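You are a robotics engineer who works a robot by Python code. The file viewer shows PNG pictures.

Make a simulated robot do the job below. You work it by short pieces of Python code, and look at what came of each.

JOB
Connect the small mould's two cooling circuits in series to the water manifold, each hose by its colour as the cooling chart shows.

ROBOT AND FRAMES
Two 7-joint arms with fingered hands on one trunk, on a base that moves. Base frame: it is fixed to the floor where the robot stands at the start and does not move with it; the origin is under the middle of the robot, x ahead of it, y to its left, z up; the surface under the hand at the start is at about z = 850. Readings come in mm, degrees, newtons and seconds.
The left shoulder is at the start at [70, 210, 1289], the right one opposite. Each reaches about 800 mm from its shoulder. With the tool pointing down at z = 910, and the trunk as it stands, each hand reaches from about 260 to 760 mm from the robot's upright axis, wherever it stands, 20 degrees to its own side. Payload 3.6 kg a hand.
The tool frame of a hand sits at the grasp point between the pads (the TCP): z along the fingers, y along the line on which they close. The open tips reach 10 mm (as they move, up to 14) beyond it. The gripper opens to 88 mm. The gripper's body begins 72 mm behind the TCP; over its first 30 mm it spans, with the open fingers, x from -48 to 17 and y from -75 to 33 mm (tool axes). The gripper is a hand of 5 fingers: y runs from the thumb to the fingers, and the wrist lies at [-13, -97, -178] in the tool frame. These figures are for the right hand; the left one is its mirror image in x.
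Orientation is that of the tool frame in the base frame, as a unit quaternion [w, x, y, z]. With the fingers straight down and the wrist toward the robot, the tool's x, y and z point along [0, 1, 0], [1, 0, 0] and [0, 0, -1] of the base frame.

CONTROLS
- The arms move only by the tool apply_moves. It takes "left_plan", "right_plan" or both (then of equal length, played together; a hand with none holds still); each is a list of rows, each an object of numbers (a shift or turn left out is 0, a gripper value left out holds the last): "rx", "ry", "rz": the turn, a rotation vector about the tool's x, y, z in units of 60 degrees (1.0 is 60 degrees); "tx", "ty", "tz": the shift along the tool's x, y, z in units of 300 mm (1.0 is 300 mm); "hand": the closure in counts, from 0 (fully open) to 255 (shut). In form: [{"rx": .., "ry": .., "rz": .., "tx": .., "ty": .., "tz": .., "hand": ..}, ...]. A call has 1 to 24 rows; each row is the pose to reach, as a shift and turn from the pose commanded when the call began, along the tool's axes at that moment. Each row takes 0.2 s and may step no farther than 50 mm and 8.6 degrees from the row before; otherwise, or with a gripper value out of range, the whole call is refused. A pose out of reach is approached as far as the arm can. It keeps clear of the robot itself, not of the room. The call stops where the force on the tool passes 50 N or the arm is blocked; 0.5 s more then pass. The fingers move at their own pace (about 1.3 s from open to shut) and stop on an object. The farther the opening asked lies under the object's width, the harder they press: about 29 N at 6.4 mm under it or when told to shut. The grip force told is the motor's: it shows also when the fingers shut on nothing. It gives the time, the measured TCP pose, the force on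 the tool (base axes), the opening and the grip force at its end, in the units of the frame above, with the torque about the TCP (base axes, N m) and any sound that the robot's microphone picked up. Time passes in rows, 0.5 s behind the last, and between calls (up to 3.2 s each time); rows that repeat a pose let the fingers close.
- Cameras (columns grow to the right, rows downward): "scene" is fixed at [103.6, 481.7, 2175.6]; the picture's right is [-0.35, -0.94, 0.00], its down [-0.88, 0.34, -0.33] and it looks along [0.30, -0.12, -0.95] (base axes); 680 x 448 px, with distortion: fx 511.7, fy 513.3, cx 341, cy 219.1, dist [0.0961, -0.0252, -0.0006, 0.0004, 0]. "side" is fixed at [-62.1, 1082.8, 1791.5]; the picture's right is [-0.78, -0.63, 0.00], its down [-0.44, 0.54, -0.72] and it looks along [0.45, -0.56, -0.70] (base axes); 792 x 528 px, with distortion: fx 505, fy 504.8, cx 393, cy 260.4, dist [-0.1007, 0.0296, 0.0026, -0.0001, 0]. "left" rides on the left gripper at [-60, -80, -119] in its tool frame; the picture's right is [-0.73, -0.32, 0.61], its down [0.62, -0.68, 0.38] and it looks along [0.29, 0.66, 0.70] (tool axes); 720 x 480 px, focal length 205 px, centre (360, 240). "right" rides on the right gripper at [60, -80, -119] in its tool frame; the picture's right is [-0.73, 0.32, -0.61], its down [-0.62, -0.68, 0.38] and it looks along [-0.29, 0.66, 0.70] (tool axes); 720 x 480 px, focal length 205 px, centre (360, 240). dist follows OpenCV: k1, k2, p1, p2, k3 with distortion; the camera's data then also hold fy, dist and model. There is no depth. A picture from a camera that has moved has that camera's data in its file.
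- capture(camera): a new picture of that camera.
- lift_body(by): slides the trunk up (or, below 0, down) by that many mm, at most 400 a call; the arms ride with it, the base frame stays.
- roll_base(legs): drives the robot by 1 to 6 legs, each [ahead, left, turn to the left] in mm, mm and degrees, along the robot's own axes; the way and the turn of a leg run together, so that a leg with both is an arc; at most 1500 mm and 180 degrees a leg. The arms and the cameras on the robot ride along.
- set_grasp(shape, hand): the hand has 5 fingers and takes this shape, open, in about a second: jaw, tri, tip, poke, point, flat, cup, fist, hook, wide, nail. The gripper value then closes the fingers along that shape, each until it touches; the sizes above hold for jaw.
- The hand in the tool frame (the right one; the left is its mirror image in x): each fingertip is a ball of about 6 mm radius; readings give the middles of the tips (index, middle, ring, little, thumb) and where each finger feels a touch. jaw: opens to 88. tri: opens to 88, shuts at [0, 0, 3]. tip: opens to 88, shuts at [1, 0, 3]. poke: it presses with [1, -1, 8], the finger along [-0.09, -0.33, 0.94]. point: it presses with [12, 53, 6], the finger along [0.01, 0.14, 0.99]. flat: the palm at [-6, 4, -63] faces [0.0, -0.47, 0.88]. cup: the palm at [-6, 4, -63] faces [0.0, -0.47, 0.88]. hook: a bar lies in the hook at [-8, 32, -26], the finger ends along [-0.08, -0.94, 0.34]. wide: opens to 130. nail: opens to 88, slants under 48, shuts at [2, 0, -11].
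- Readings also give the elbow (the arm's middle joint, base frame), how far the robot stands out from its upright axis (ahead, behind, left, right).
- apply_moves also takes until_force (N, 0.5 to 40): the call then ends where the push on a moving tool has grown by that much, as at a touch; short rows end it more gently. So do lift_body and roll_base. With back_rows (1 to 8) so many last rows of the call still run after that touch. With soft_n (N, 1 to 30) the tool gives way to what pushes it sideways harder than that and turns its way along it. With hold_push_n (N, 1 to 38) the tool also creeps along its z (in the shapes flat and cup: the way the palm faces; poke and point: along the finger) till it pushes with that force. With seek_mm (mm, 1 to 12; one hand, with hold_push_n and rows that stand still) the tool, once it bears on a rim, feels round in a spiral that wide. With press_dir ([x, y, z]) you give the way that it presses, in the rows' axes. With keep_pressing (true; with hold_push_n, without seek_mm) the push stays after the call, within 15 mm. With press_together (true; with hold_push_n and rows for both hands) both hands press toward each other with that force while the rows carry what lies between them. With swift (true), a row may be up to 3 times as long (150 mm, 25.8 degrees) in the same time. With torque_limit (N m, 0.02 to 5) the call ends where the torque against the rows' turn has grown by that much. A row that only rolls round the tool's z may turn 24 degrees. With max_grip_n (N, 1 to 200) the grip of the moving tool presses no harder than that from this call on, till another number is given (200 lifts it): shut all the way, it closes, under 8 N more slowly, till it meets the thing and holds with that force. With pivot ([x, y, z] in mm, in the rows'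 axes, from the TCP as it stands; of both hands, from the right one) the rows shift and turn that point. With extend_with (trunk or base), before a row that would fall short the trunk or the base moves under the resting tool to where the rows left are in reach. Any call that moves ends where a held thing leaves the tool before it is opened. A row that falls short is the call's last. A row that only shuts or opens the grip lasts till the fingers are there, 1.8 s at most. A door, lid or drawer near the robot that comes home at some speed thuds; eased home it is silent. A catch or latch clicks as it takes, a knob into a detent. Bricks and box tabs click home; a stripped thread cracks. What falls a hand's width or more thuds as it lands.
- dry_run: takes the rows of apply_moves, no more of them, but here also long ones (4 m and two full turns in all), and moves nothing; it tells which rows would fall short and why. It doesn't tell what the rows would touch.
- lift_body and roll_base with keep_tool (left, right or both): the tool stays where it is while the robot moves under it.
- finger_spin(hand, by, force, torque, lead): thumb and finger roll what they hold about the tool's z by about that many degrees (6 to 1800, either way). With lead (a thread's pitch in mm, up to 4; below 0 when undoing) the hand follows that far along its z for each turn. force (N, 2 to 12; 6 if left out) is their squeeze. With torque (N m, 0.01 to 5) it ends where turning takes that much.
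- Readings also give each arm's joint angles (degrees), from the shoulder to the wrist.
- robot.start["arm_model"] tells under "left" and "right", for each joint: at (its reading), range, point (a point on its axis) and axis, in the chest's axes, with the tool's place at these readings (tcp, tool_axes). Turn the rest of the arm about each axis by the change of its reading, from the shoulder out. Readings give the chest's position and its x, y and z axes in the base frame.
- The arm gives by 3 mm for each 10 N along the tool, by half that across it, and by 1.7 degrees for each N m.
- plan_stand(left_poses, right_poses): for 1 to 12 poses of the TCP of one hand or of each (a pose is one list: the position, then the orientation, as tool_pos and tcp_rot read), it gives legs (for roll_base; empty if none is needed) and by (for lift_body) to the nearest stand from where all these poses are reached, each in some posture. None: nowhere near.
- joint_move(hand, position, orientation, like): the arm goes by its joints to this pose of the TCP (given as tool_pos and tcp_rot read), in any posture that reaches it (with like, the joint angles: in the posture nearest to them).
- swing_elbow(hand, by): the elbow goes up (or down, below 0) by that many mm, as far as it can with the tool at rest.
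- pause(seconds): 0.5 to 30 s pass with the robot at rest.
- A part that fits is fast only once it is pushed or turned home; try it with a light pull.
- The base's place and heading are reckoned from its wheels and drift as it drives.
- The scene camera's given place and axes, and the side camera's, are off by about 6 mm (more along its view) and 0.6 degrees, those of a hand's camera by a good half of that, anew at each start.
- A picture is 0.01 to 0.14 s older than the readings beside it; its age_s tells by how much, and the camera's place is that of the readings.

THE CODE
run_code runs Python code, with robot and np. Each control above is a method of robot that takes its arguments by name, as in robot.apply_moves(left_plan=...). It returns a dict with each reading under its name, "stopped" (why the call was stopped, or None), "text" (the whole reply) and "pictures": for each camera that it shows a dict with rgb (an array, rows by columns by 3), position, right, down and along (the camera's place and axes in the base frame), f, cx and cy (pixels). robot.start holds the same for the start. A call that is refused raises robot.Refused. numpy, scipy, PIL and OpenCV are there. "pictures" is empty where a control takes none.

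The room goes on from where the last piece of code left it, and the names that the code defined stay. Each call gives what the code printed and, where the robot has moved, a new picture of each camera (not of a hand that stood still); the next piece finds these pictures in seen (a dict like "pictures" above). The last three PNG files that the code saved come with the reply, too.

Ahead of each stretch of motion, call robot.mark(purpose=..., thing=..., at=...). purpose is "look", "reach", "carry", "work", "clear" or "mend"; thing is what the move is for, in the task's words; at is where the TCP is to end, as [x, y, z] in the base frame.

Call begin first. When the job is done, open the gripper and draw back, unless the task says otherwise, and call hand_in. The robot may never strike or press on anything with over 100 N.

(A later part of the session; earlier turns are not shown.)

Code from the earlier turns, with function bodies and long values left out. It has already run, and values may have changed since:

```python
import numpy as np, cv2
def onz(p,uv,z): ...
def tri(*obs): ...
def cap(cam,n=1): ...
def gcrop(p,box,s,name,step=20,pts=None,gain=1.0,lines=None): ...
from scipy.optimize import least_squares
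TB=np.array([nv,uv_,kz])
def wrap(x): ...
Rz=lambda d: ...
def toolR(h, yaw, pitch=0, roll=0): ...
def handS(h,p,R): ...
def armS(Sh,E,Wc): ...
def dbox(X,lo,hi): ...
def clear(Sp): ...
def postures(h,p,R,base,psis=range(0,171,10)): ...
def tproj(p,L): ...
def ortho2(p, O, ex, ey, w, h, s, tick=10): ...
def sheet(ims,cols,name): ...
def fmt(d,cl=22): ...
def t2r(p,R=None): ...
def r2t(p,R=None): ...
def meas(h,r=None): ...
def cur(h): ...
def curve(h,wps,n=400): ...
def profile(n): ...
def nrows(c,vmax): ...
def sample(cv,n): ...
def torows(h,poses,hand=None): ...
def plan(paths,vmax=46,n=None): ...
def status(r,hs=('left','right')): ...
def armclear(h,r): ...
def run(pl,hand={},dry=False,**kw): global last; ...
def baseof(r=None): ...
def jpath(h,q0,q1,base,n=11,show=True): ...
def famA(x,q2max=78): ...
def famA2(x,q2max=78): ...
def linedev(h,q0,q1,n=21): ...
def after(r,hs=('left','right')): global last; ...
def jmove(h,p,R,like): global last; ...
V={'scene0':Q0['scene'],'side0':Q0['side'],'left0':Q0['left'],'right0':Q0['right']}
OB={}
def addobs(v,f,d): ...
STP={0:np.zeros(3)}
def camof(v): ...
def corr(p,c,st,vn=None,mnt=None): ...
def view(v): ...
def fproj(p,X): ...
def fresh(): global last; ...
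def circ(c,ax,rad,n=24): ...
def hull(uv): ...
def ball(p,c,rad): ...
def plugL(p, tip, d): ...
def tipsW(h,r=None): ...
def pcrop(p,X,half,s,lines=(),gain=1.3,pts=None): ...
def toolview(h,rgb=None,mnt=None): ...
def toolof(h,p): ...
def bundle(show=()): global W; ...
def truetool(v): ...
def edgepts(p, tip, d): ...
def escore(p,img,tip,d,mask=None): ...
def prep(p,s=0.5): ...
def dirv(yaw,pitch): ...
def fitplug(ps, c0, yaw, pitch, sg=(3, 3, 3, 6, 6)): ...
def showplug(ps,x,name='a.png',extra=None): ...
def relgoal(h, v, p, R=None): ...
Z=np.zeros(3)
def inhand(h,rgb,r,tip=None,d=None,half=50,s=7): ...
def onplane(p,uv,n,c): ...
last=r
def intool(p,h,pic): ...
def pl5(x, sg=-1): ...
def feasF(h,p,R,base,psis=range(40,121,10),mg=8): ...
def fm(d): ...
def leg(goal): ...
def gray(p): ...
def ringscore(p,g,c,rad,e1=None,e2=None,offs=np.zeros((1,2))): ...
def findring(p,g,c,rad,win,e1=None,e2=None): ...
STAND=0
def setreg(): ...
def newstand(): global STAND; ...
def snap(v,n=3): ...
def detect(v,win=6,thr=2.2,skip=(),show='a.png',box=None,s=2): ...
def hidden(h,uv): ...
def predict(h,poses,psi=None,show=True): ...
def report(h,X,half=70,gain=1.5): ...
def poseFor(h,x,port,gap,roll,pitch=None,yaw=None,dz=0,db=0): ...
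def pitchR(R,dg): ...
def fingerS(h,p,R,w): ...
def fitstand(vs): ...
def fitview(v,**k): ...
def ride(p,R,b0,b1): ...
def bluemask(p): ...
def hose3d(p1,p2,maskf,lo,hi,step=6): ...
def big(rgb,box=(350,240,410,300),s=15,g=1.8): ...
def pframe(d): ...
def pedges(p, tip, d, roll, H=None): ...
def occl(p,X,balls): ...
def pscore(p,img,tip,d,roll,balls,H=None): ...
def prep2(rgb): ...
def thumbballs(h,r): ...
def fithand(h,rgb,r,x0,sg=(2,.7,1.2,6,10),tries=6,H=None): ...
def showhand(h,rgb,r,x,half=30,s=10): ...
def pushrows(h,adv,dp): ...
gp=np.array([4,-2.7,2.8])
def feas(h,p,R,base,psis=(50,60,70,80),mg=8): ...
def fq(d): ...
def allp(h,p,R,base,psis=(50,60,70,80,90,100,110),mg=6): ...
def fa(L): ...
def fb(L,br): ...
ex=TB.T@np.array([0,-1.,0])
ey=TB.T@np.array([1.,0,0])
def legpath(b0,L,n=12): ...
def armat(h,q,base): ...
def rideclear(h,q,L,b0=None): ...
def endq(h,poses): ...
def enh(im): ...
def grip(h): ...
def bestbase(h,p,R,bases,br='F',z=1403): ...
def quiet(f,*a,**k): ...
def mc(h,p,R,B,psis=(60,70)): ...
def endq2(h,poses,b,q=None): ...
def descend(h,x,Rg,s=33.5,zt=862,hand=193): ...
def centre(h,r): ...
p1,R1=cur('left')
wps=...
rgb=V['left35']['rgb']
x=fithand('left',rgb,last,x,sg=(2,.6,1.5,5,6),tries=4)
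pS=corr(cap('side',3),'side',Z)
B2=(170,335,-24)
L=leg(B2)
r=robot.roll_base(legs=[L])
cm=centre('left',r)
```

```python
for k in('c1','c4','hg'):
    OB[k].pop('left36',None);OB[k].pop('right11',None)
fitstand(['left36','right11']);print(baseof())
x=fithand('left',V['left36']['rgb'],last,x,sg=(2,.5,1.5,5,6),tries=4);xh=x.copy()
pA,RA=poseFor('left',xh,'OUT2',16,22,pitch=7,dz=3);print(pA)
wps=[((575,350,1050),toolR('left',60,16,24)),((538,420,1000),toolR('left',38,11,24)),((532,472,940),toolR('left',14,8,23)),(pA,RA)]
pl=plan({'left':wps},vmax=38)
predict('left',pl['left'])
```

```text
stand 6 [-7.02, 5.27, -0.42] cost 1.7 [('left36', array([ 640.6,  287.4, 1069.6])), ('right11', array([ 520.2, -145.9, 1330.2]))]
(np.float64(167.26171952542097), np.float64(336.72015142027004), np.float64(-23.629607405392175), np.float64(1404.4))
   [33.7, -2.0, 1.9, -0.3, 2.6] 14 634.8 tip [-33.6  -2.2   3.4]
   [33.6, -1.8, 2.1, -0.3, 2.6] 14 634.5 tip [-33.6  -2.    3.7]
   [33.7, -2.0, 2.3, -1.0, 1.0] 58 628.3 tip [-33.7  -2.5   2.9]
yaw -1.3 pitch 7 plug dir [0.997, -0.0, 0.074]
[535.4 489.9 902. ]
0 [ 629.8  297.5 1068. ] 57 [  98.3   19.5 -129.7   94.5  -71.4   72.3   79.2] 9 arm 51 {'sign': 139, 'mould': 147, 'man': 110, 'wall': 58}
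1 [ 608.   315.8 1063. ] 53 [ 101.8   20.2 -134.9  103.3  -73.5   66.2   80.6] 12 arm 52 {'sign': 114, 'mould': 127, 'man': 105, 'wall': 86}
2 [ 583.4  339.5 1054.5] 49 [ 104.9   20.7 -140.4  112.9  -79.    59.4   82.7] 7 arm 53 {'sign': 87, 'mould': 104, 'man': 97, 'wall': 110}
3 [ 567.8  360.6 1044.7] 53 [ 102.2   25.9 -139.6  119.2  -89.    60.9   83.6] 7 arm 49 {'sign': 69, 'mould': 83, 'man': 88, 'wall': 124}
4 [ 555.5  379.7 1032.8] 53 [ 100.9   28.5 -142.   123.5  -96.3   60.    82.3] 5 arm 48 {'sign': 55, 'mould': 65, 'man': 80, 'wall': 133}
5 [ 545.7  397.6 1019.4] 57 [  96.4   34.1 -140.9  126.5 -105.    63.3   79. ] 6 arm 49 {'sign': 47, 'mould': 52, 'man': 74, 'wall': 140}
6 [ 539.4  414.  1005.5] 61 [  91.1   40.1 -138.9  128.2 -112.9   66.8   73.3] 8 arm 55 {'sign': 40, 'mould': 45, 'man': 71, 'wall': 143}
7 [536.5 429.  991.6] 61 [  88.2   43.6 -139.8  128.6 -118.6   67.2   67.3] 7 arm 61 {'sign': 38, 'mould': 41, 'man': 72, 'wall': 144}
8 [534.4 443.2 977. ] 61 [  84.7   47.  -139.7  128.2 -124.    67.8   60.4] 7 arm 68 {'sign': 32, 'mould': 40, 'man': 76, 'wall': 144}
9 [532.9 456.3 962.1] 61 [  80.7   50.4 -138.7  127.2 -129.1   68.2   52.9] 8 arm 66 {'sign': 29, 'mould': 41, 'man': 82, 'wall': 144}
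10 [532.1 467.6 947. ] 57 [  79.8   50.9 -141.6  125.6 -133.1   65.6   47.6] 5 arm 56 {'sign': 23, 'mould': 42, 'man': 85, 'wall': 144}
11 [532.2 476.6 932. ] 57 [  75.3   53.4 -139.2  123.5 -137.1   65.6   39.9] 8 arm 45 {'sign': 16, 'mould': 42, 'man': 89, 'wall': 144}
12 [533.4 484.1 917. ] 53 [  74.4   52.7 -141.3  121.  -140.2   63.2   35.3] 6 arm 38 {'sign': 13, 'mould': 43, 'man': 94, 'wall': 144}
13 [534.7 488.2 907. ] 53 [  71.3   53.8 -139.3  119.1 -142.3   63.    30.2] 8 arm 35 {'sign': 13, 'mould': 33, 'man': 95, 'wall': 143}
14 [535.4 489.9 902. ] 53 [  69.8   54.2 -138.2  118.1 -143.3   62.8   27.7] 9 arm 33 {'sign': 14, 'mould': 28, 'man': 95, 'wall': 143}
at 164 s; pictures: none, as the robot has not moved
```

```python
wps=[((580,350,1050),toolR('left',60,14,24)),((552,420,1000),toolR('left',38,7,24)),((543,470,948),toolR('left',14,4,22)),((539,489,912),toolR('left',-1,4.5,21))]
pl=plan({'left':wps},vmax=38)
mn=predict('left',pl['left'],show=False);ok=[round(min(clear(handS('left',p,R)).values())) for p,R in pl['left']];print(mn,ok)
if mn>20:
    r=run(pl,max_grip_n=11);cm=centre('left',r)
    snap('left37');rgb=V['left37']['rgb']
    x=fithand('left',rgb,last,xh,sg=(2,.5,1.5,5,8),tries=4)
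    snap('left38');rgb2=V['left38']['rgb'];print('change',np.abs(rgb2[245:290,360:410].astype(int)-rgb[245:290,360:410]).mean())
    pS=corr(cap('side',3),'side',Z);pC=corr(cap('scene',3),'scene',Z)
    sheet([showhand('left',rgb2,last,x,s=10),gcrop(pS,(300,200,500,400),3,None,gain=1.5),gcrop(pC,(200,170,400,370),3,None,gain=1.5)],3,'a.png')
    detect('left38',win=10,show='b.png');fitview('left38')
```

```text
24.581351635337 [58, 84, 90, 77, 64, 47, 34, 29, 28, 26, 29, 29, 31, 26, 25]
left rows 15 off [ 0.  -2.4 -0.7] 0.26
t 168.6 stopped None trunk [52.8, 369.6, 1407.6] base [48.5, 367.8, -3.7]
left T [539.  486.6 911.3] F [ 0.7  0.1 -0.1] w 11.6 g 11.3 q [64.3, 57.8, -127.8, 118.4, -139.6, 67.5, 19.1] sw 62 clr {'sign': 25, 'mould': 32, 'man': 90, 'wall': 109}
   left_touch : [[-7.6, 5.9, 2.2], [6.7, 6.7, 1.8], None, None, [1.2, -8.9, 2.9]]
   left joints allow a turn about the tool's z of : [30.0, -300.0]
   stops so far : 1
mid of tips [ 0.1 -1.5  2.5] mid of touches [ 0.4 -1.3  2.5]
   [32.7, -2.0, 2.8, 0.5, 2.7] 27 474.3 tip [-32.6  -1.7   4.4]
   [32.7, -2.1, 2.7, 0.4, 2.7] 16 465.2 tip [-32.7  -1.8   4.2]
   [32.7, -2.1, 2.6, 0.5, 2.7] 16 465.2 tip [-32.7  -1.8   4.2]
change 2.294814814814815
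bar1 [1.5 3.3] 6.9; hole_fr [5.6 1.2] 4.6; 
left38 shift [-0.2  1.3 -0.9] res 0.12 tool [538.8 487.5 911. ]
at 169 s; pictures: scene, left, side, a.png, b.png
```

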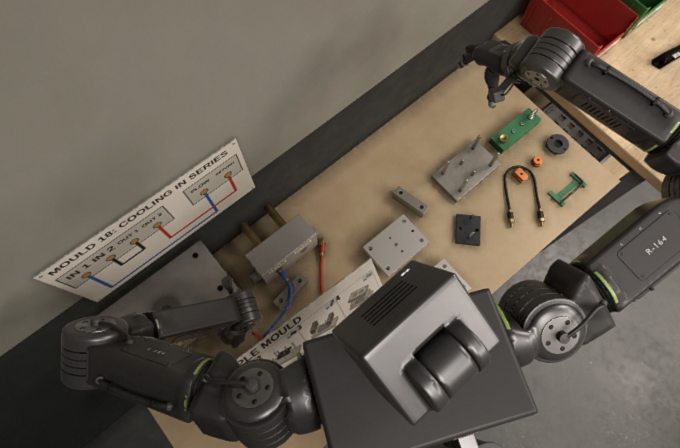

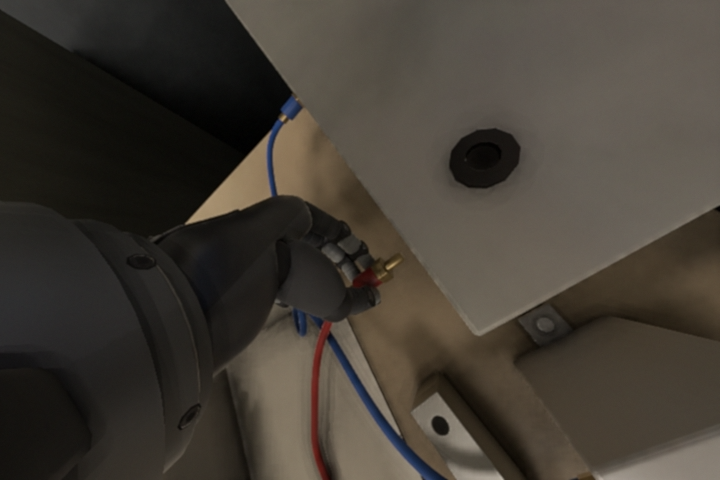

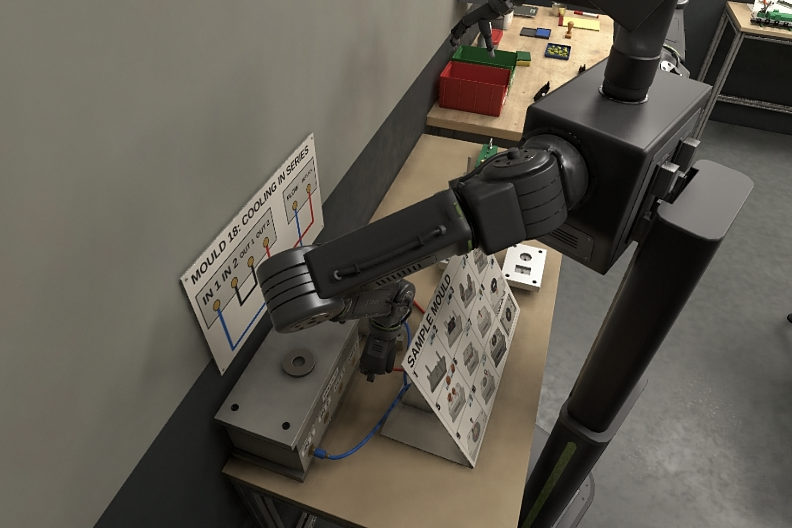

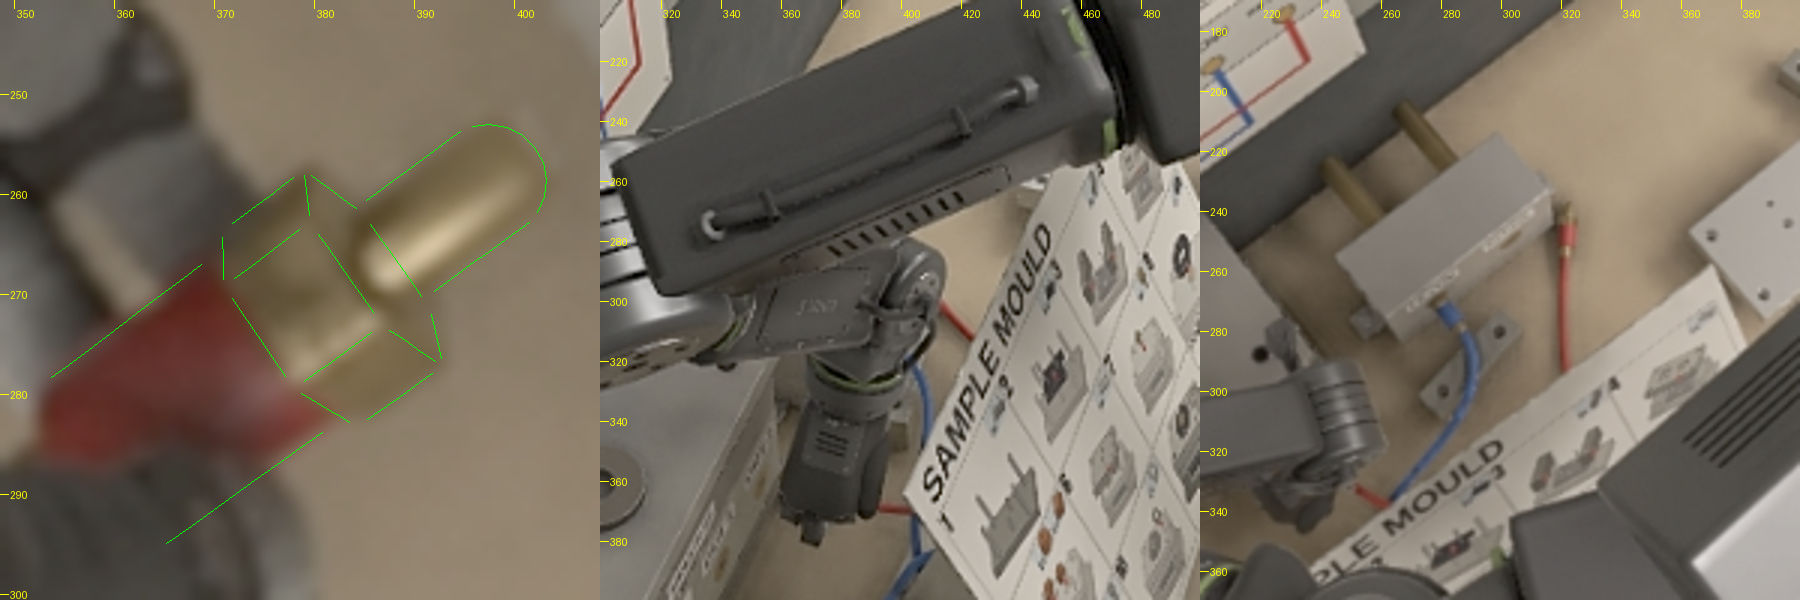

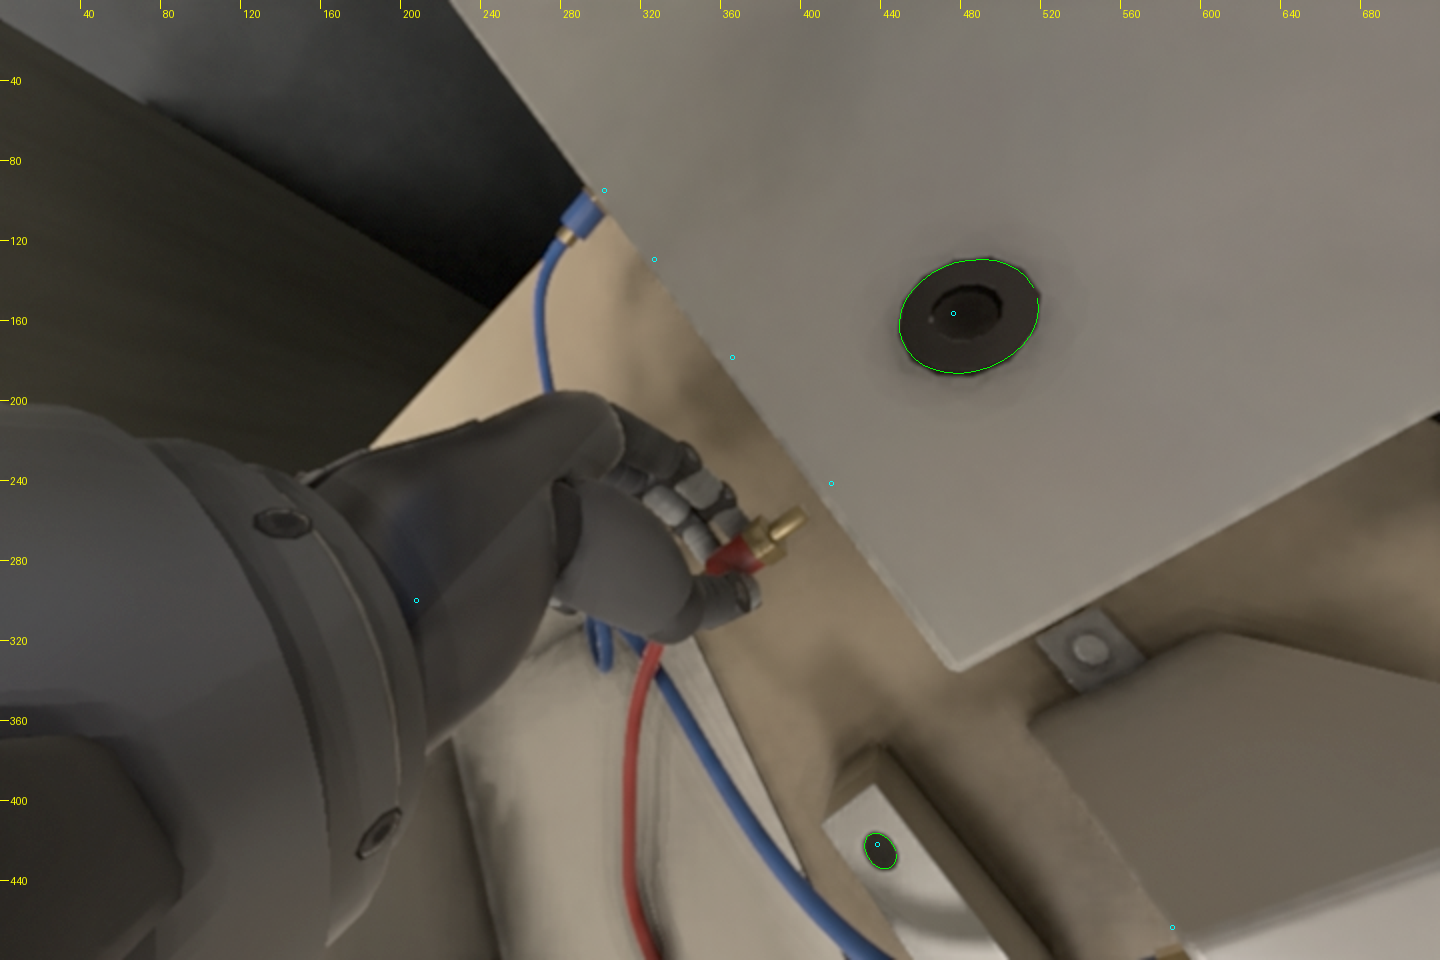

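```python
def feed(h,v,xh,port,roll,dp=1.5,dzt=0,gap=3):
    sg=-1 if h=='left' else 1;tipT,dT=pl5(xh,sg)
    pt,Rt=truetool(v);pt=pt+[0,0,dzt];pc,Rc=cur(h);OFF=pc-pt;dR=Rt.T@Rc
    print('tip now',pt+Rt@tipT,'off',OFF)
    pB,RB=poseFor(h,xh,port,gap,roll,pitch=xh[4]+dp)
    P=plan({h:[(pB+OFF-[3,0,0],RB@dR),(pB+OFF,RB@dR)]},vmax=12)[h]+[(pB+OFF+[k,0,0],RB@dR) for k in(2,4,6,8,10,12)]
    r=run({h:P},until_force=2.5)
    pm,Rm=r2t(*meas(h,r));print('tip by reading',pm+Rm@tipT);return r
xh=[32.7,-1.8,2.9,0.5,2.7];tipT,dT=pl5(xh)
robot.mark(purpose='work',thing='red hose plug into OUT 2',at=[float(v) for v in t2r((567,490,902))])
r=feed('left','left38',xh,'OUT2',21)
snap('left39');detect('left39',win=10,show='b.png');fitview('left39');pt,Rt=truetool('left39');print('tip',pt+Rt@tipT)
```

```text
tip now [571.6 484.8 909.7] off [0.2 1.5 1. ]
yaw -1.0 pitch 4.2 plug dir [1.0, -0.0, 0.021]
left rows 8 off [-6.5 -1.6 -1.2] 0.34
t 170.9 stopped stopped in row 8 (left hand): the force on the tool changed by as much as was asked; the commanded pose now lies on the row's line, as far along as the tool got trunk [53.1, 369.7, 1407.6] base [48.5, 367.8, -3.7]
left T [555.  490.1 901.5] F [-1.8 -0.3 -1.2] w 12.4 g 10.4 q [64.3, 57.7, -127.1, 114.5, -137.6, 64.5, 15.7] sw 60 clr {'sign': 43, 'mould': 16, 'man': 84, 'wall': 109}
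   left_touch : [[-9.0, 7.5, 1.9], [7.4, 7.6, 1.6], None, None, [0.0, -9.5, 3.0]]
   left joints allow a turn about the tool's z of : [30.0, -300.0]
   stops so far : 1
   stopped in row 8 (left hand) : the force on the tool changed by as much as was asked; the commanded pose now lies on the row's line, as far along as the tool got
tip by reading [587.9 487.5 900.1]
bar1 [0.3 2. ] 6.6; hole_fr [-0.4 -1.3] 5.1; 
left39 shift [-0.   0.1 -1.2] res 0.18 tool [555.6 490.2 901.5]
tip [588.5 487.6 900. ]
at 171 s; pictures: scene, left, side, b.png
```

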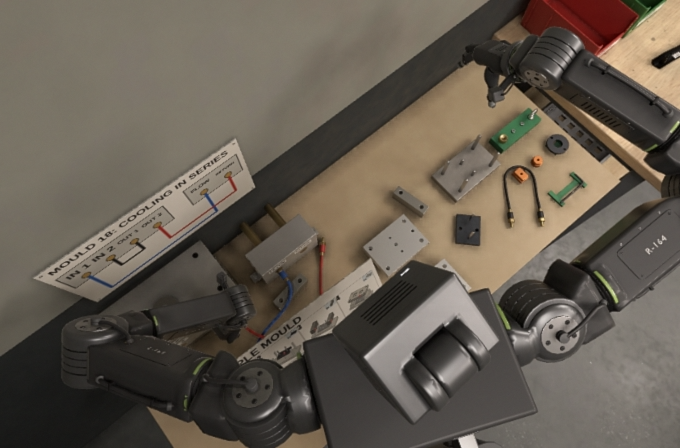

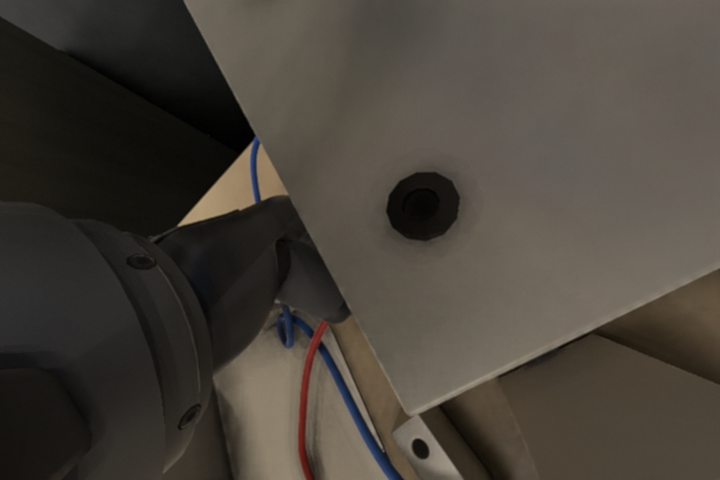

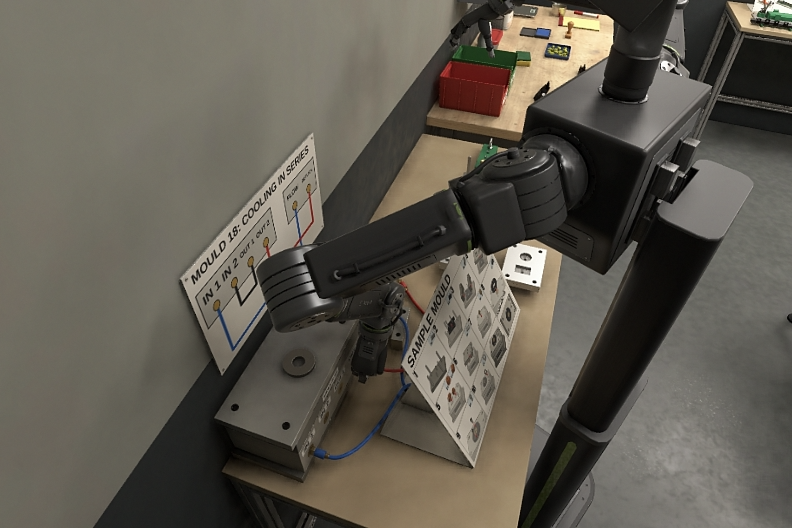

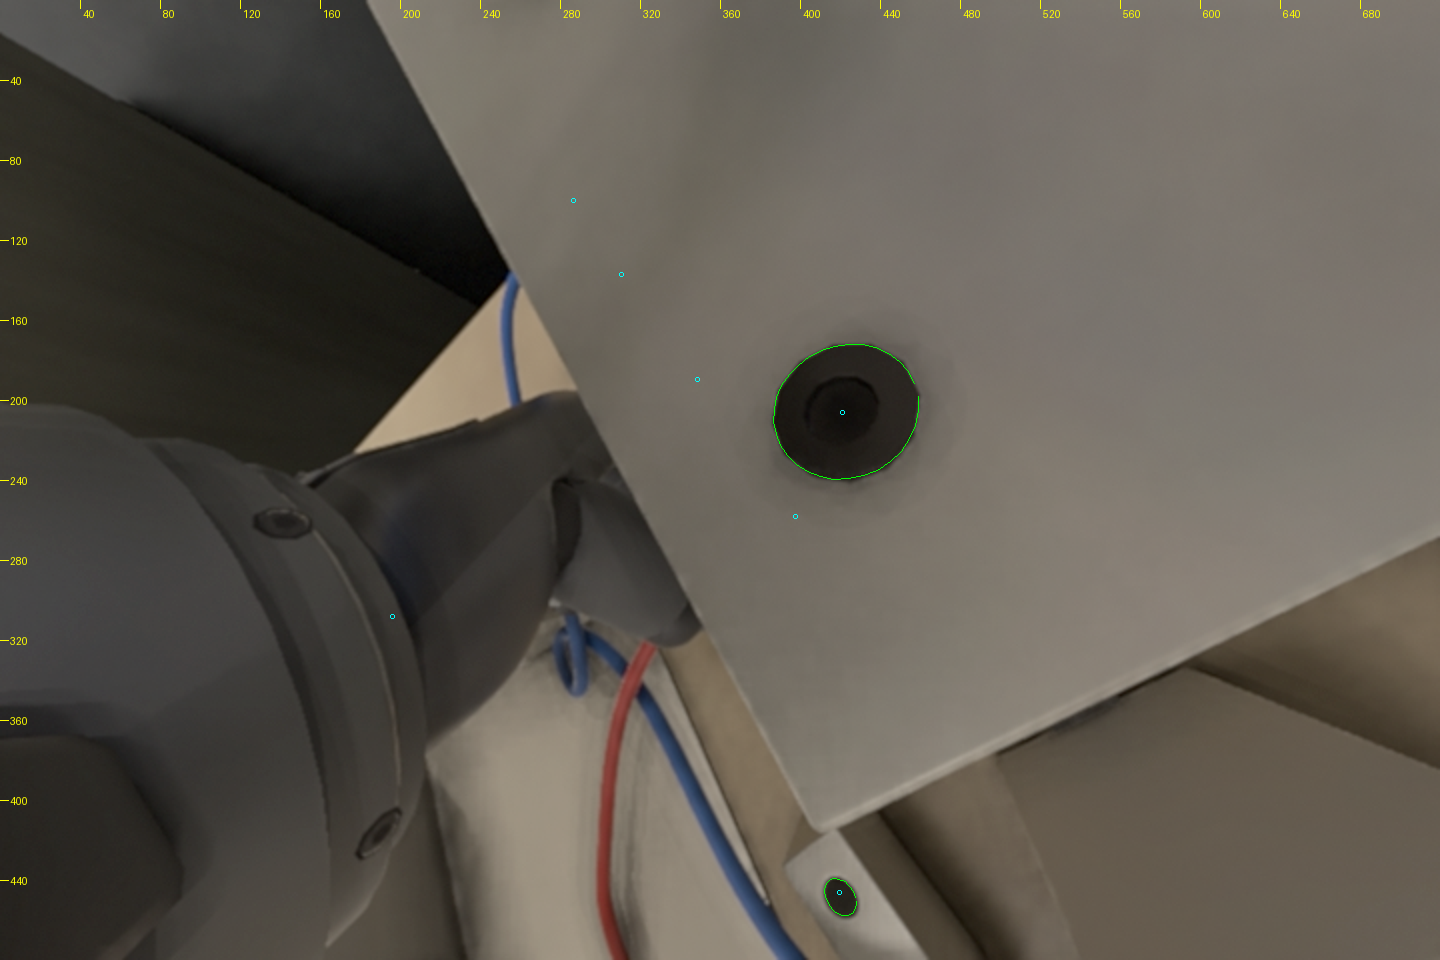

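```python
def heard(r): return r.get('heard')
def presshome(h,tot=8.):
    global gp
    a0=r2t(*meas(h,last))[0][0];gp=np.array([0,-1.8,2.8])
    r=run({h:pushrows(h,(2.5,5,8),(0,.5,1))},max_grip_n=15)
    a1=r2t(*meas(h,r))[0][0];F=(TB@np.array(r[h+'_contact_force']))[0];print('advance',a1-a0,'F',F)
    if r['stopped'] or a1-a0<1.5 or F<-11: return r
    r=run({h:pushrows(h,(2,5,8,11,14,17),np.array((.2,.45,.7,.9,1,1))*(tot-1))},max_grip_n=22)
    print(r[h+'_fingertips'])
    if not heard(r) and not r['stopped'] and (TB@np.array(r[h+'_contact_force']))[0]>-23:
        r=run({h:pushrows(h,(1.5,3),(.5,1))},max_grip_n=23)
    return r
r=presshome('left')
```

```text
left rows 3 off [-3.8  0.5  0.2] 0.38
t 171.8 stopped None trunk [51.5, 368.3, 1406.6] base [48.5, 367.8, -3.7]
left T [559.1 490.6 901.7] F [-7.   0.7 -0.6] w 10.4 g 15.1 q [64.5, 58.0, -126.9, 114.1, -138.0, 64.3, 15.5] sw 60 clr {'sign': 44, 'mould': 12, 'man': 84, 'wall': 112}
   left_touch : [[-7.0, 5.4, 2.8], [5.8, 7.7, 2.2], None, None, [0.9, -9.2, 3.2]]
   left joints allow a turn about the tool's z of : [30.0, -300.0]
   stops so far : 1
advance 4.126911622605462 F -6.976277309951161
left rows 6 off [-7.8 -1.   1.6] 0.64
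t 173.6 stopped None trunk [48.8, 369.2, 1406.8] base [48.5, 367.8, -3.7]
left T [571.8 489.2 903. ] F [-19.1   0.3  -5. ] w 8.3 g 22.0 q [62.5, 57.4, -125.8, 114.0, -144.4, 66.7, 22.8] sw 61 clr {'sign': 38, 'mould': 4, 'man': 81, 'wall': 115}
   left_touch : [[-9.2, 7.2, 3.4], [5.9, 6.2, 2.4], None, None, [5.3, -8.9, 2.1]]
   left joints allow a turn about the tool's z of : [20.0, -310.0]
   heard : snap
   stops so far : 1
[[-9.4, 9.1, 2.6], [4.7, 9.7, 2.1], [21.0, -2.7, -55.0], [31.2, -5.4, -59.0], [4.1, -12.8, 1.6]]
at 174 s; pictures: scene, right, left, side
```

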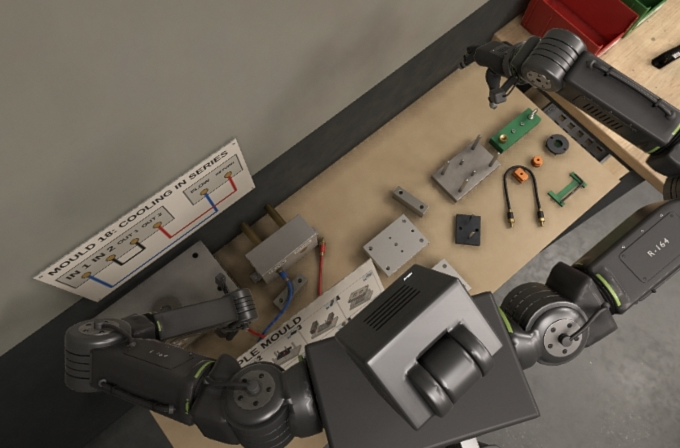

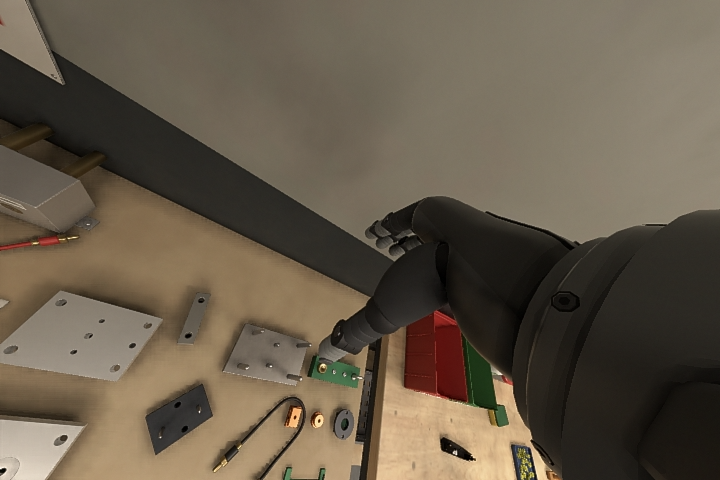

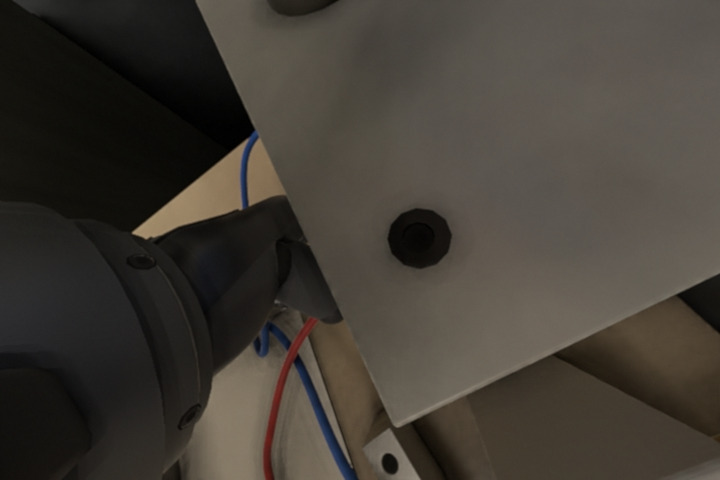

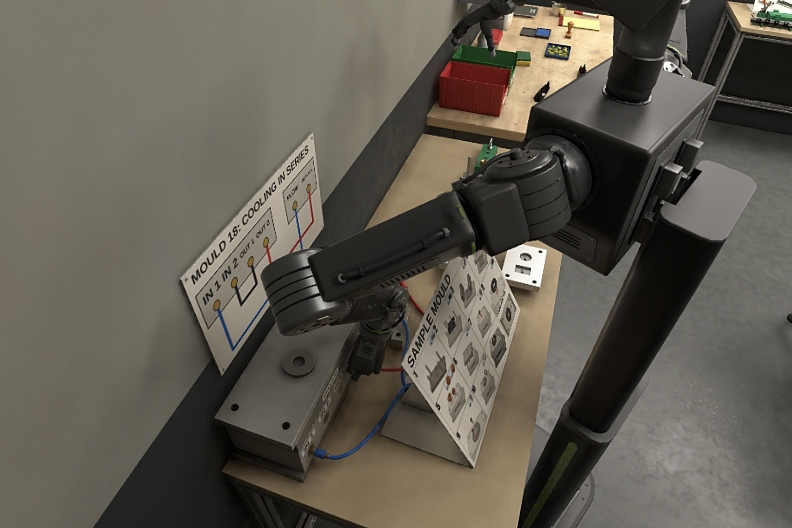

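```python
r=run({'left':pushrows('left',(-6,-12,-16,-17.5),(0,0,0,0))},max_grip_n=11)
snap('right12',4);detect('right12',show=None)
for k in('c1','c4','hg'): OB[k].pop('right12',None)
fitview('right12')
pC=corr(cap('scene',8),'scene',Z)
print(onz(pC,(322.5,247),859),onz(view('right12'),(48,241),859))
PV=[view('right12'),pC]
xr=fitplug(PV,onz(pC,(322.5,247),859),-38,0,sg=(4,4,1,8,2))
showplug(PV,xr)
sheet([ortho2(pC,TB.T@np.array([540,230,857.]),ex,ey,110,110,4,tick=20),ortho2(view('right12'),TB.T@np.array([540,230,857.]),ex,ey,110,110,4,tick=20)],2,'b.png')
```

```text
left rows 4 off [ 3.9 -0.4  1.6] 0.55
t 175.0 stopped None trunk [54.7, 370.6, 1407.0] base [48.7, 367.8, -3.7]
left T [566.  489.7 903. ] F [ 7.2  0.1 -0.6] w 9.7 g 10.7 q [61.3, 57.7, -125.8, 116.0, -147.3, 68.4, 25.3] sw 61 clr {'sign': 29, 'mould': 10, 'man': 83, 'wall': 111}
   left_touch : [[-6.2, 7.5, 3.8], [8.0, 5.1, 3.2], None, None, [2.3, -8.5, 2.9]]
   left joints allow a turn about the tool's z of : [20.0, -320.0]
   stops so far : 1
ha [-0.2 -0.6] 6.6; hb [-0.2 -0.9] 9.0; hc [-0.1 -1. ] 7.0; hd [-0.1 -0.8] 8.6; he [-0.1 -0.8] 6.8; hf [-0.1 -0.9] 8.4; hh [ 0.1 -0.8] 6.8; b21 [-0.2 -0.5] 7.1; b22 [-0.3 -0.5] 8.4; c1 [-1.5 -0.8] 9.1; k1 [-0.4 -0.7] 5.7; k2 [-0.5 -0.4] 6.3; 
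right12 shift [-0.5 -0.5  0.2] res 0.24 tool [ 522.1 -146.7 1329.5]
[465.7 386.7 859. ] [462.8 389.2 859. ]
plug [461.6 381.5 859.  -63.4  -1. ] 32.8
at 175 s; pictures: scene, right, left, side, a.png, b.png
```

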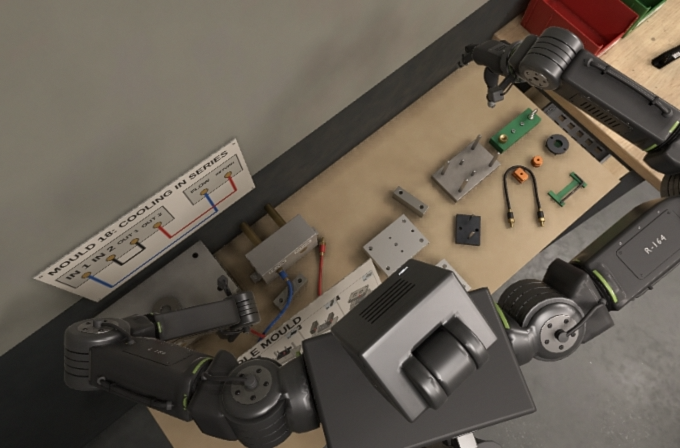

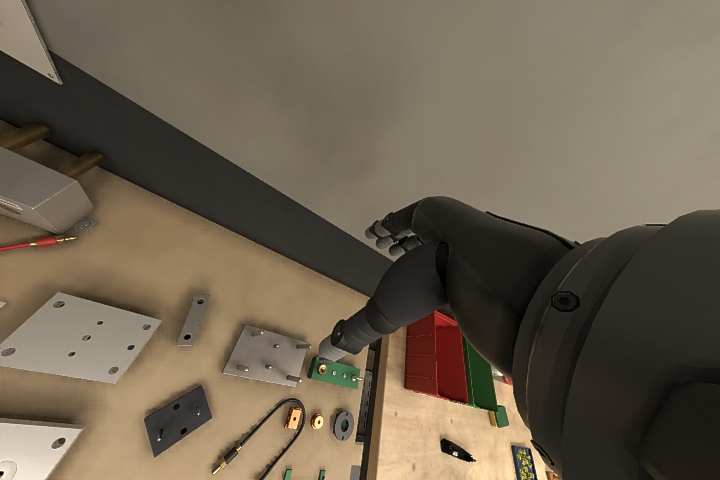

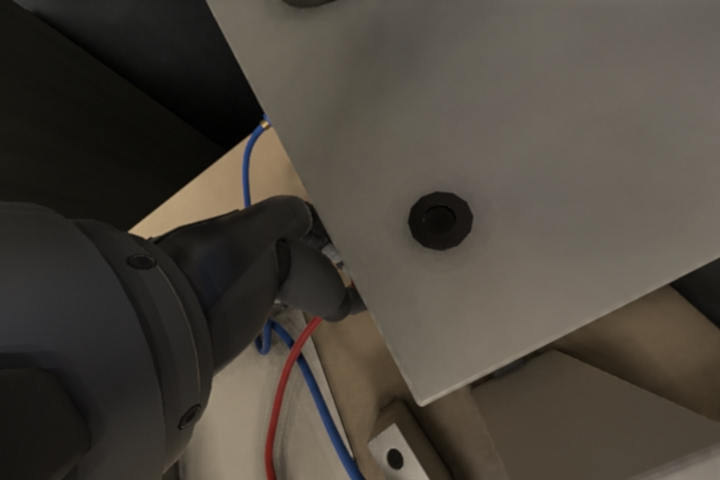

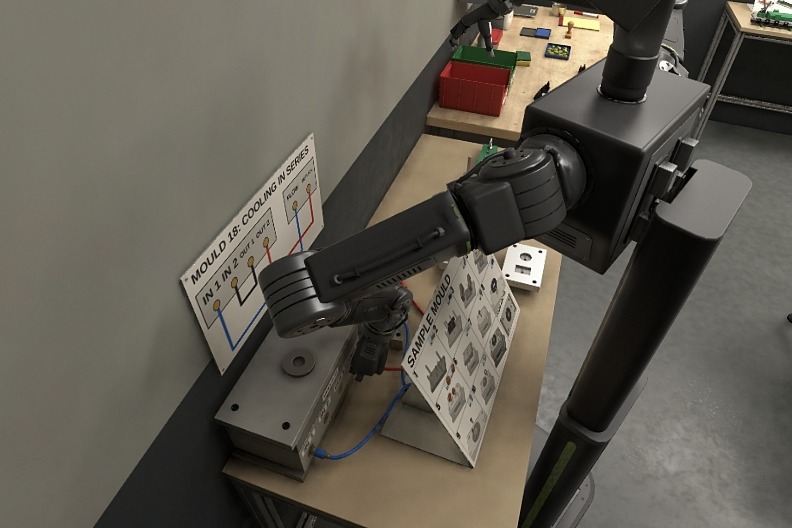

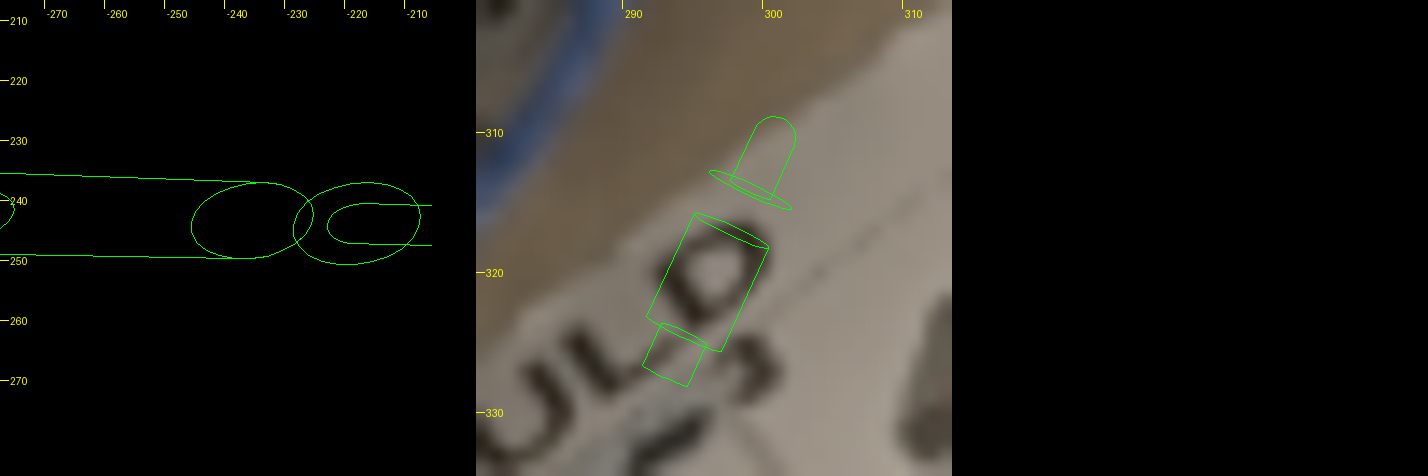

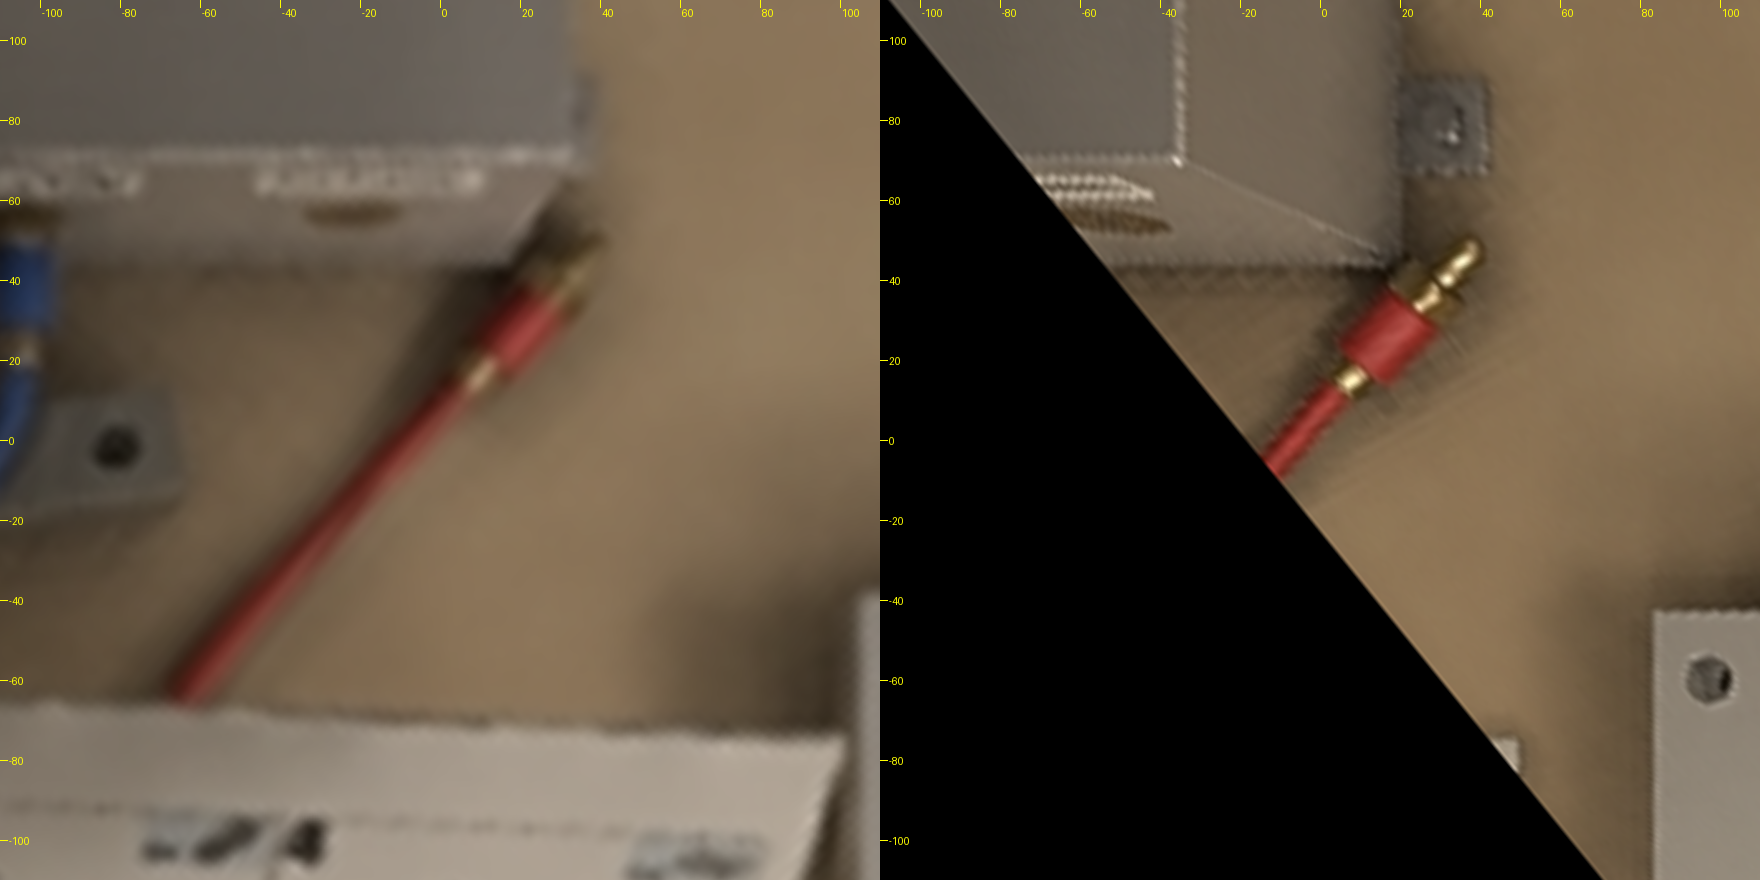

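```python
def elast(P0,h0,P1,legs=(145,126,145),ext=(0,18),N=40,sgn=1,th0=None):
    # hose clamped at P0 heading h0 (deg), pinned ext[1] behind its far end at P1; returns force on the far end per EI (1/m^2), far heading, shape
    Lh=sum(legs);ds=Lh/N;s=(np.arange(N)+.5)*ds;k0=np.where((s>legs[0])&(s<legs[0]+legs[1]),sgn*np.pi/legs[1],0)*ds;k0*=sgn*np.pi/k0.sum()
    def shape(dk):
        th=np.radians(h0)+np.cumsum(k0+dk);tm=th-(k0+dk)/2;X=np.array(P0)+np.cumsum(ds*np.c_[np.cos(tm),np.sin(tm)],0);return np.r_[[P0],X,[X[-1]+ext[1]*np.array([np.cos(th[-1]),np.sin(th[-1])])]],th[-1]
    K=.02
    r_=least_squares(lambda dk:np.r_[dk/np.sqrt(ds),np.sqrt(K)*(shape(dk)[0][-1]-P1)],np.zeros(N) if th0 is None else th0)
    X,th=shape(r_.x);return K*(X[-1]-P1)*1e6,wrap(np.degrees(th)),X
F,th,X=elast((0,0),180,np.array([-377.,0]));print('drag',F,np.linalg.norm(F),th)
for P1 in[(567,211),(555,235),(548,250),(545,270),(535,200),(532,185),(520,210),(515,190),(530,160),(560,160),(590,170)]:
    F,th,X=elast((548.5,487.4),180,np.array(P1,float));i=np.argmin(abs(X[:,1]-270))
    print(P1,'F',F.round(1),round(np.linalg.norm(F),1),'yaw',round(th),'apex',X[X[:,0].argmin()].round(),'a at rib',round(X[i,0]))
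for p,yw,rl in [((545,240,861),-25,8),((545,255,861),-15,10),((525,205,861),-45,8)]:
    R=toolR('left',yw,3,rl);print(p,yw,{k:round(v) for k,v in clear(handS('left',np.array(p,float),R)).items()},'here',mc('left',p,R,baseof()),bestbase('left',p,R,[(a,b,hd) for a in(60,120,180) for b in(120,200,280) for hd in(-10,-25,-40)]))
```

```text
drag [ 80.6 -16.8] 82.29969863505136 -163.92197634110642
(567, 211) F [-52.6 104.2] 116.7 yaw -48 apex [403. 371.] a at rib 512
(555, 235) F [-40.1  80. ] 89.5 yaw -45 apex [389. 390.] a at rib 520
(548, 250) F [-33.   67.3] 74.9 yaw -43 apex [381. 392.] a at rib 527
(545, 270) F [-27.   53.3] 59.8 yaw -39 apex [374. 406.] a at rib 545
(535, 200) F [-36.  108.9] 114.7 yaw -56 apex [394. 370.] a at rib 482
(532, 185) F [-37.2 126.8] 132.2 yaw -60 apex [400. 373.] a at rib 477
(520, 210) F [-26.2  95.5] 99.1 yaw -57 apex [384. 384.] a at rib 481
(515, 190) F [-26.9 117.3] 120.4 yaw -62 apex [390. 373.] a at rib 470
(530, 160) F [-41.  167.1] 172.1 yaw -66 apex [412. 359.] a at rib 472
(560, 160) F [-61.9 175.1] 185.7 yaw -62 apex [426. 348.] a at rib 487
(590, 170) F [-81.6 167. ] 185.8 yaw -55 apex [435. 353.] a at rib 505
(545, 240, 861) -25 {'sign': 42, 'mould': 159, 'man': 13, 'wall': 156} here  6/ 43 [((60, 200, -25), 10, 26), ((60, 280, -25), 10, 23)]
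(545, 255, 861) -15 {'sign': 51, 'mould': 148, 'man': 17, 'wall': 141} here  7/ 54 [((60, 200, -25), 12, 34), ((60, 280, -25), 11, 31)]
(525, 205, 861) -45 {'sign': 12, 'mould': 188, 'man': 26, 'wall': 181} here  4/ 13 [((120, 280, -40), 5, 20), ((120, 120, -25), 6, 13)]
at 175 s; pictures: none, as the robot has not moved
```

```python
xr=fitplug(PV,(567.5,211,859),-42,0,sg=(3,3,1,5,2));showplug(PV,xr)
b=baseof()
def rep(h,p,R,B=None):
    B=B or baseof();L=[x for x in allp(h,p,R,B,psis=(50,55,60,65,70,80),mg=0) if x[1][5]>0]
    print(np.round(p),{k:round(v) for k,v in clear(handS(h,np.array(p,float),R)).items()},' | '.join('%d m%d c%d'%(x[0],x[2],x[3]) for x in L),L[len(L)//2][1].round() if L else '')
for B in(b,(150,280,-22,1404),(110,250,-22,1404)):
  print(B)
  rep('left',(549,228,861),toolR('left',-20,3,9),B)
  rep('left',(529,256,862),toolR('left',-15,0,9),B)
  rep('left',(546,240,861),toolR('left',-30,1,8),B)
  rep('left',*quiet(poseFor,'left',[32.7,-1.8,2.9,0,3],'RET',10,22),B)
  rep('left',*quiet(poseFor,'left',[32.7,-1.8,2.9,0,11],'RET',-19,22),B)
```

```text
plug [564.  210.9 859.6 -45.    0.8] 59.9
(np.float64(169.63690782459753), np.float64(336.8136066904542), np.float64(-23.646762116711415), np.float64(1407.0))
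[549 228 861] {'sign': 51, 'mould': 172, 'man': 11, 'wall': 144} 55 m3 c49 | 60 m7 c50 | 65 m10 c50 | 70 m7 c50 | 80 m1 c50 [  67.   -3. -135.   71. -105.   71.    5.]
[529 256 862] {'sign': 44, 'mould': 152, 'man': 31, 'wall': 152} 55 m3 c47 | 60 m7 c47 | 65 m10 c47 | 70 m7 c47 | 80 m1 c47 [  68.    1. -136.   77. -102.   70.   10.]
[546 240 861] {'sign': 43, 'mould': 155, 'man': 9, 'wall': 158} 55 m3 c44 | 60 m7 c44 | 65 m9 c45 | 70 m6 c45 | 80 m0 c45 [  67.   -1. -136.   75. -110.   72.   -1.]
[542. 260. 902.] {'sign': 44, 'mould': 134, 'man': 28, 'wall': 127} 50 m2 c64 | 55 m6 c64 | 60 m10 c64 | 65 m14 c64 | 70 m16 c64 | 80 m9 c62 [  75.   12. -133.   94. -108.   61.   28.]
[571. 260. 902.] {'sign': 48, 'mould': 130, 'man': 5, 'wall': 116} 50 m2 c67 | 55 m6 c67 | 60 m10 c67 | 65 m14 c67 | 70 m13 c67 | 80 m6 c65 [  74.   12. -133.   92. -114.   64.   35.]
(150, 280, -22, 1404)
[549 228 861] {'sign': 51, 'mould': 172, 'man': 11, 'wall': 144} 50 m0 c50 | 55 m4 c51 | 60 m8 c51 | 65 m9 c51 | 70 m6 c50 | 80 m1 c49 [  68.    6. -134.   80. -112.   71.    5.]
[529 256 862] {'sign': 44, 'mould': 152, 'man': 31, 'wall': 152} 50 m0 c46 | 55 m4 c47 | 60 m8 c47 | 65 m10 c47 | 70 m6 c46 | 80 m0 c45 [  68.   10. -135.   85. -110.   71.    9.]
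[546 240 861] {'sign': 43, 'mould': 155, 'man': 9, 'wall': 158} 50 m0 c44 | 55 m4 c45 | 60 m8 c45 | 65 m9 c45 | 70 m6 c44 | 80 m0 c43 [  68.    8. -135.   83. -117.   72.   -1.]
[542. 260. 902.] {'sign': 44, 'mould': 134, 'man': 28, 'wall': 127} 50 m2 c64 | 55 m6 c63 | 60 m10 c63 | 65 m14 c62 | 70 m15 c61 | 80 m8 c59 [  75.   22. -132.   99. -114.   62.   24.]
[571. 260. 902.] {'sign': 48, 'mould': 130, 'man': 5, 'wall': 116} 50 m2 c66 | 55 m6 c66 | 60 m10 c66 | 65 m15 c65 | 70 m12 c64 | 80 m6 c63 [  74.   22. -132.   97. -120.   65.   31.]
(110, 250, -22, 1404)
[549 228 861] {'sign': 51, 'mould': 172, 'man': 11, 'wall': 144} 50 m3 c44 | 55 m7 c44 | 60 m11 c44 | 65 m10 c43 | 70 m7 c43 | 80 m1 c39 [  67.   13. -131.   79. -115.   71.   -1.]
[529 256 862] {'sign': 44, 'mould': 152, 'man': 31, 'wall': 152} 50 m2 c40 | 55 m7 c40 | 60 m11 c39 | 65 m9 c39 | 70 m6 c38 | 80 m0 c35 [  68.   17. -131.   84. -113.   71.    2.]
[546 240 861] {'sign': 43, 'mould': 155, 'man': 9, 'wall': 158} 50 m2 c38 | 55 m6 c38 | 60 m11 c37 | 65 m9 c37 | 70 m6 c36 | 80 m1 c33 [  67.   16. -131.   82. -121.   71.   -8.]
[542. 260. 902.] {'sign': 44, 'mould': 134, 'man': 28, 'wall': 127} 50 m4 c59 | 55 m8 c59 | 60 m13 c58 | 65 m18 c57 | 70 m14 c56 | 80 m8 c54 [  74.   29. -129.   96. -114.   63.   15.]
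[571. 260. 902.] {'sign': 48, 'mould': 130, 'man': 5, 'wall': 116} 50 m4 c62 | 55 m8 c62 | 60 m13 c61 | 65 m16 c60 | 70 m13 c59 | 80 m7 c57 [  73.   29. -128.   95. -121.   64.   22.]
at 175 s; pictures: a.png
```

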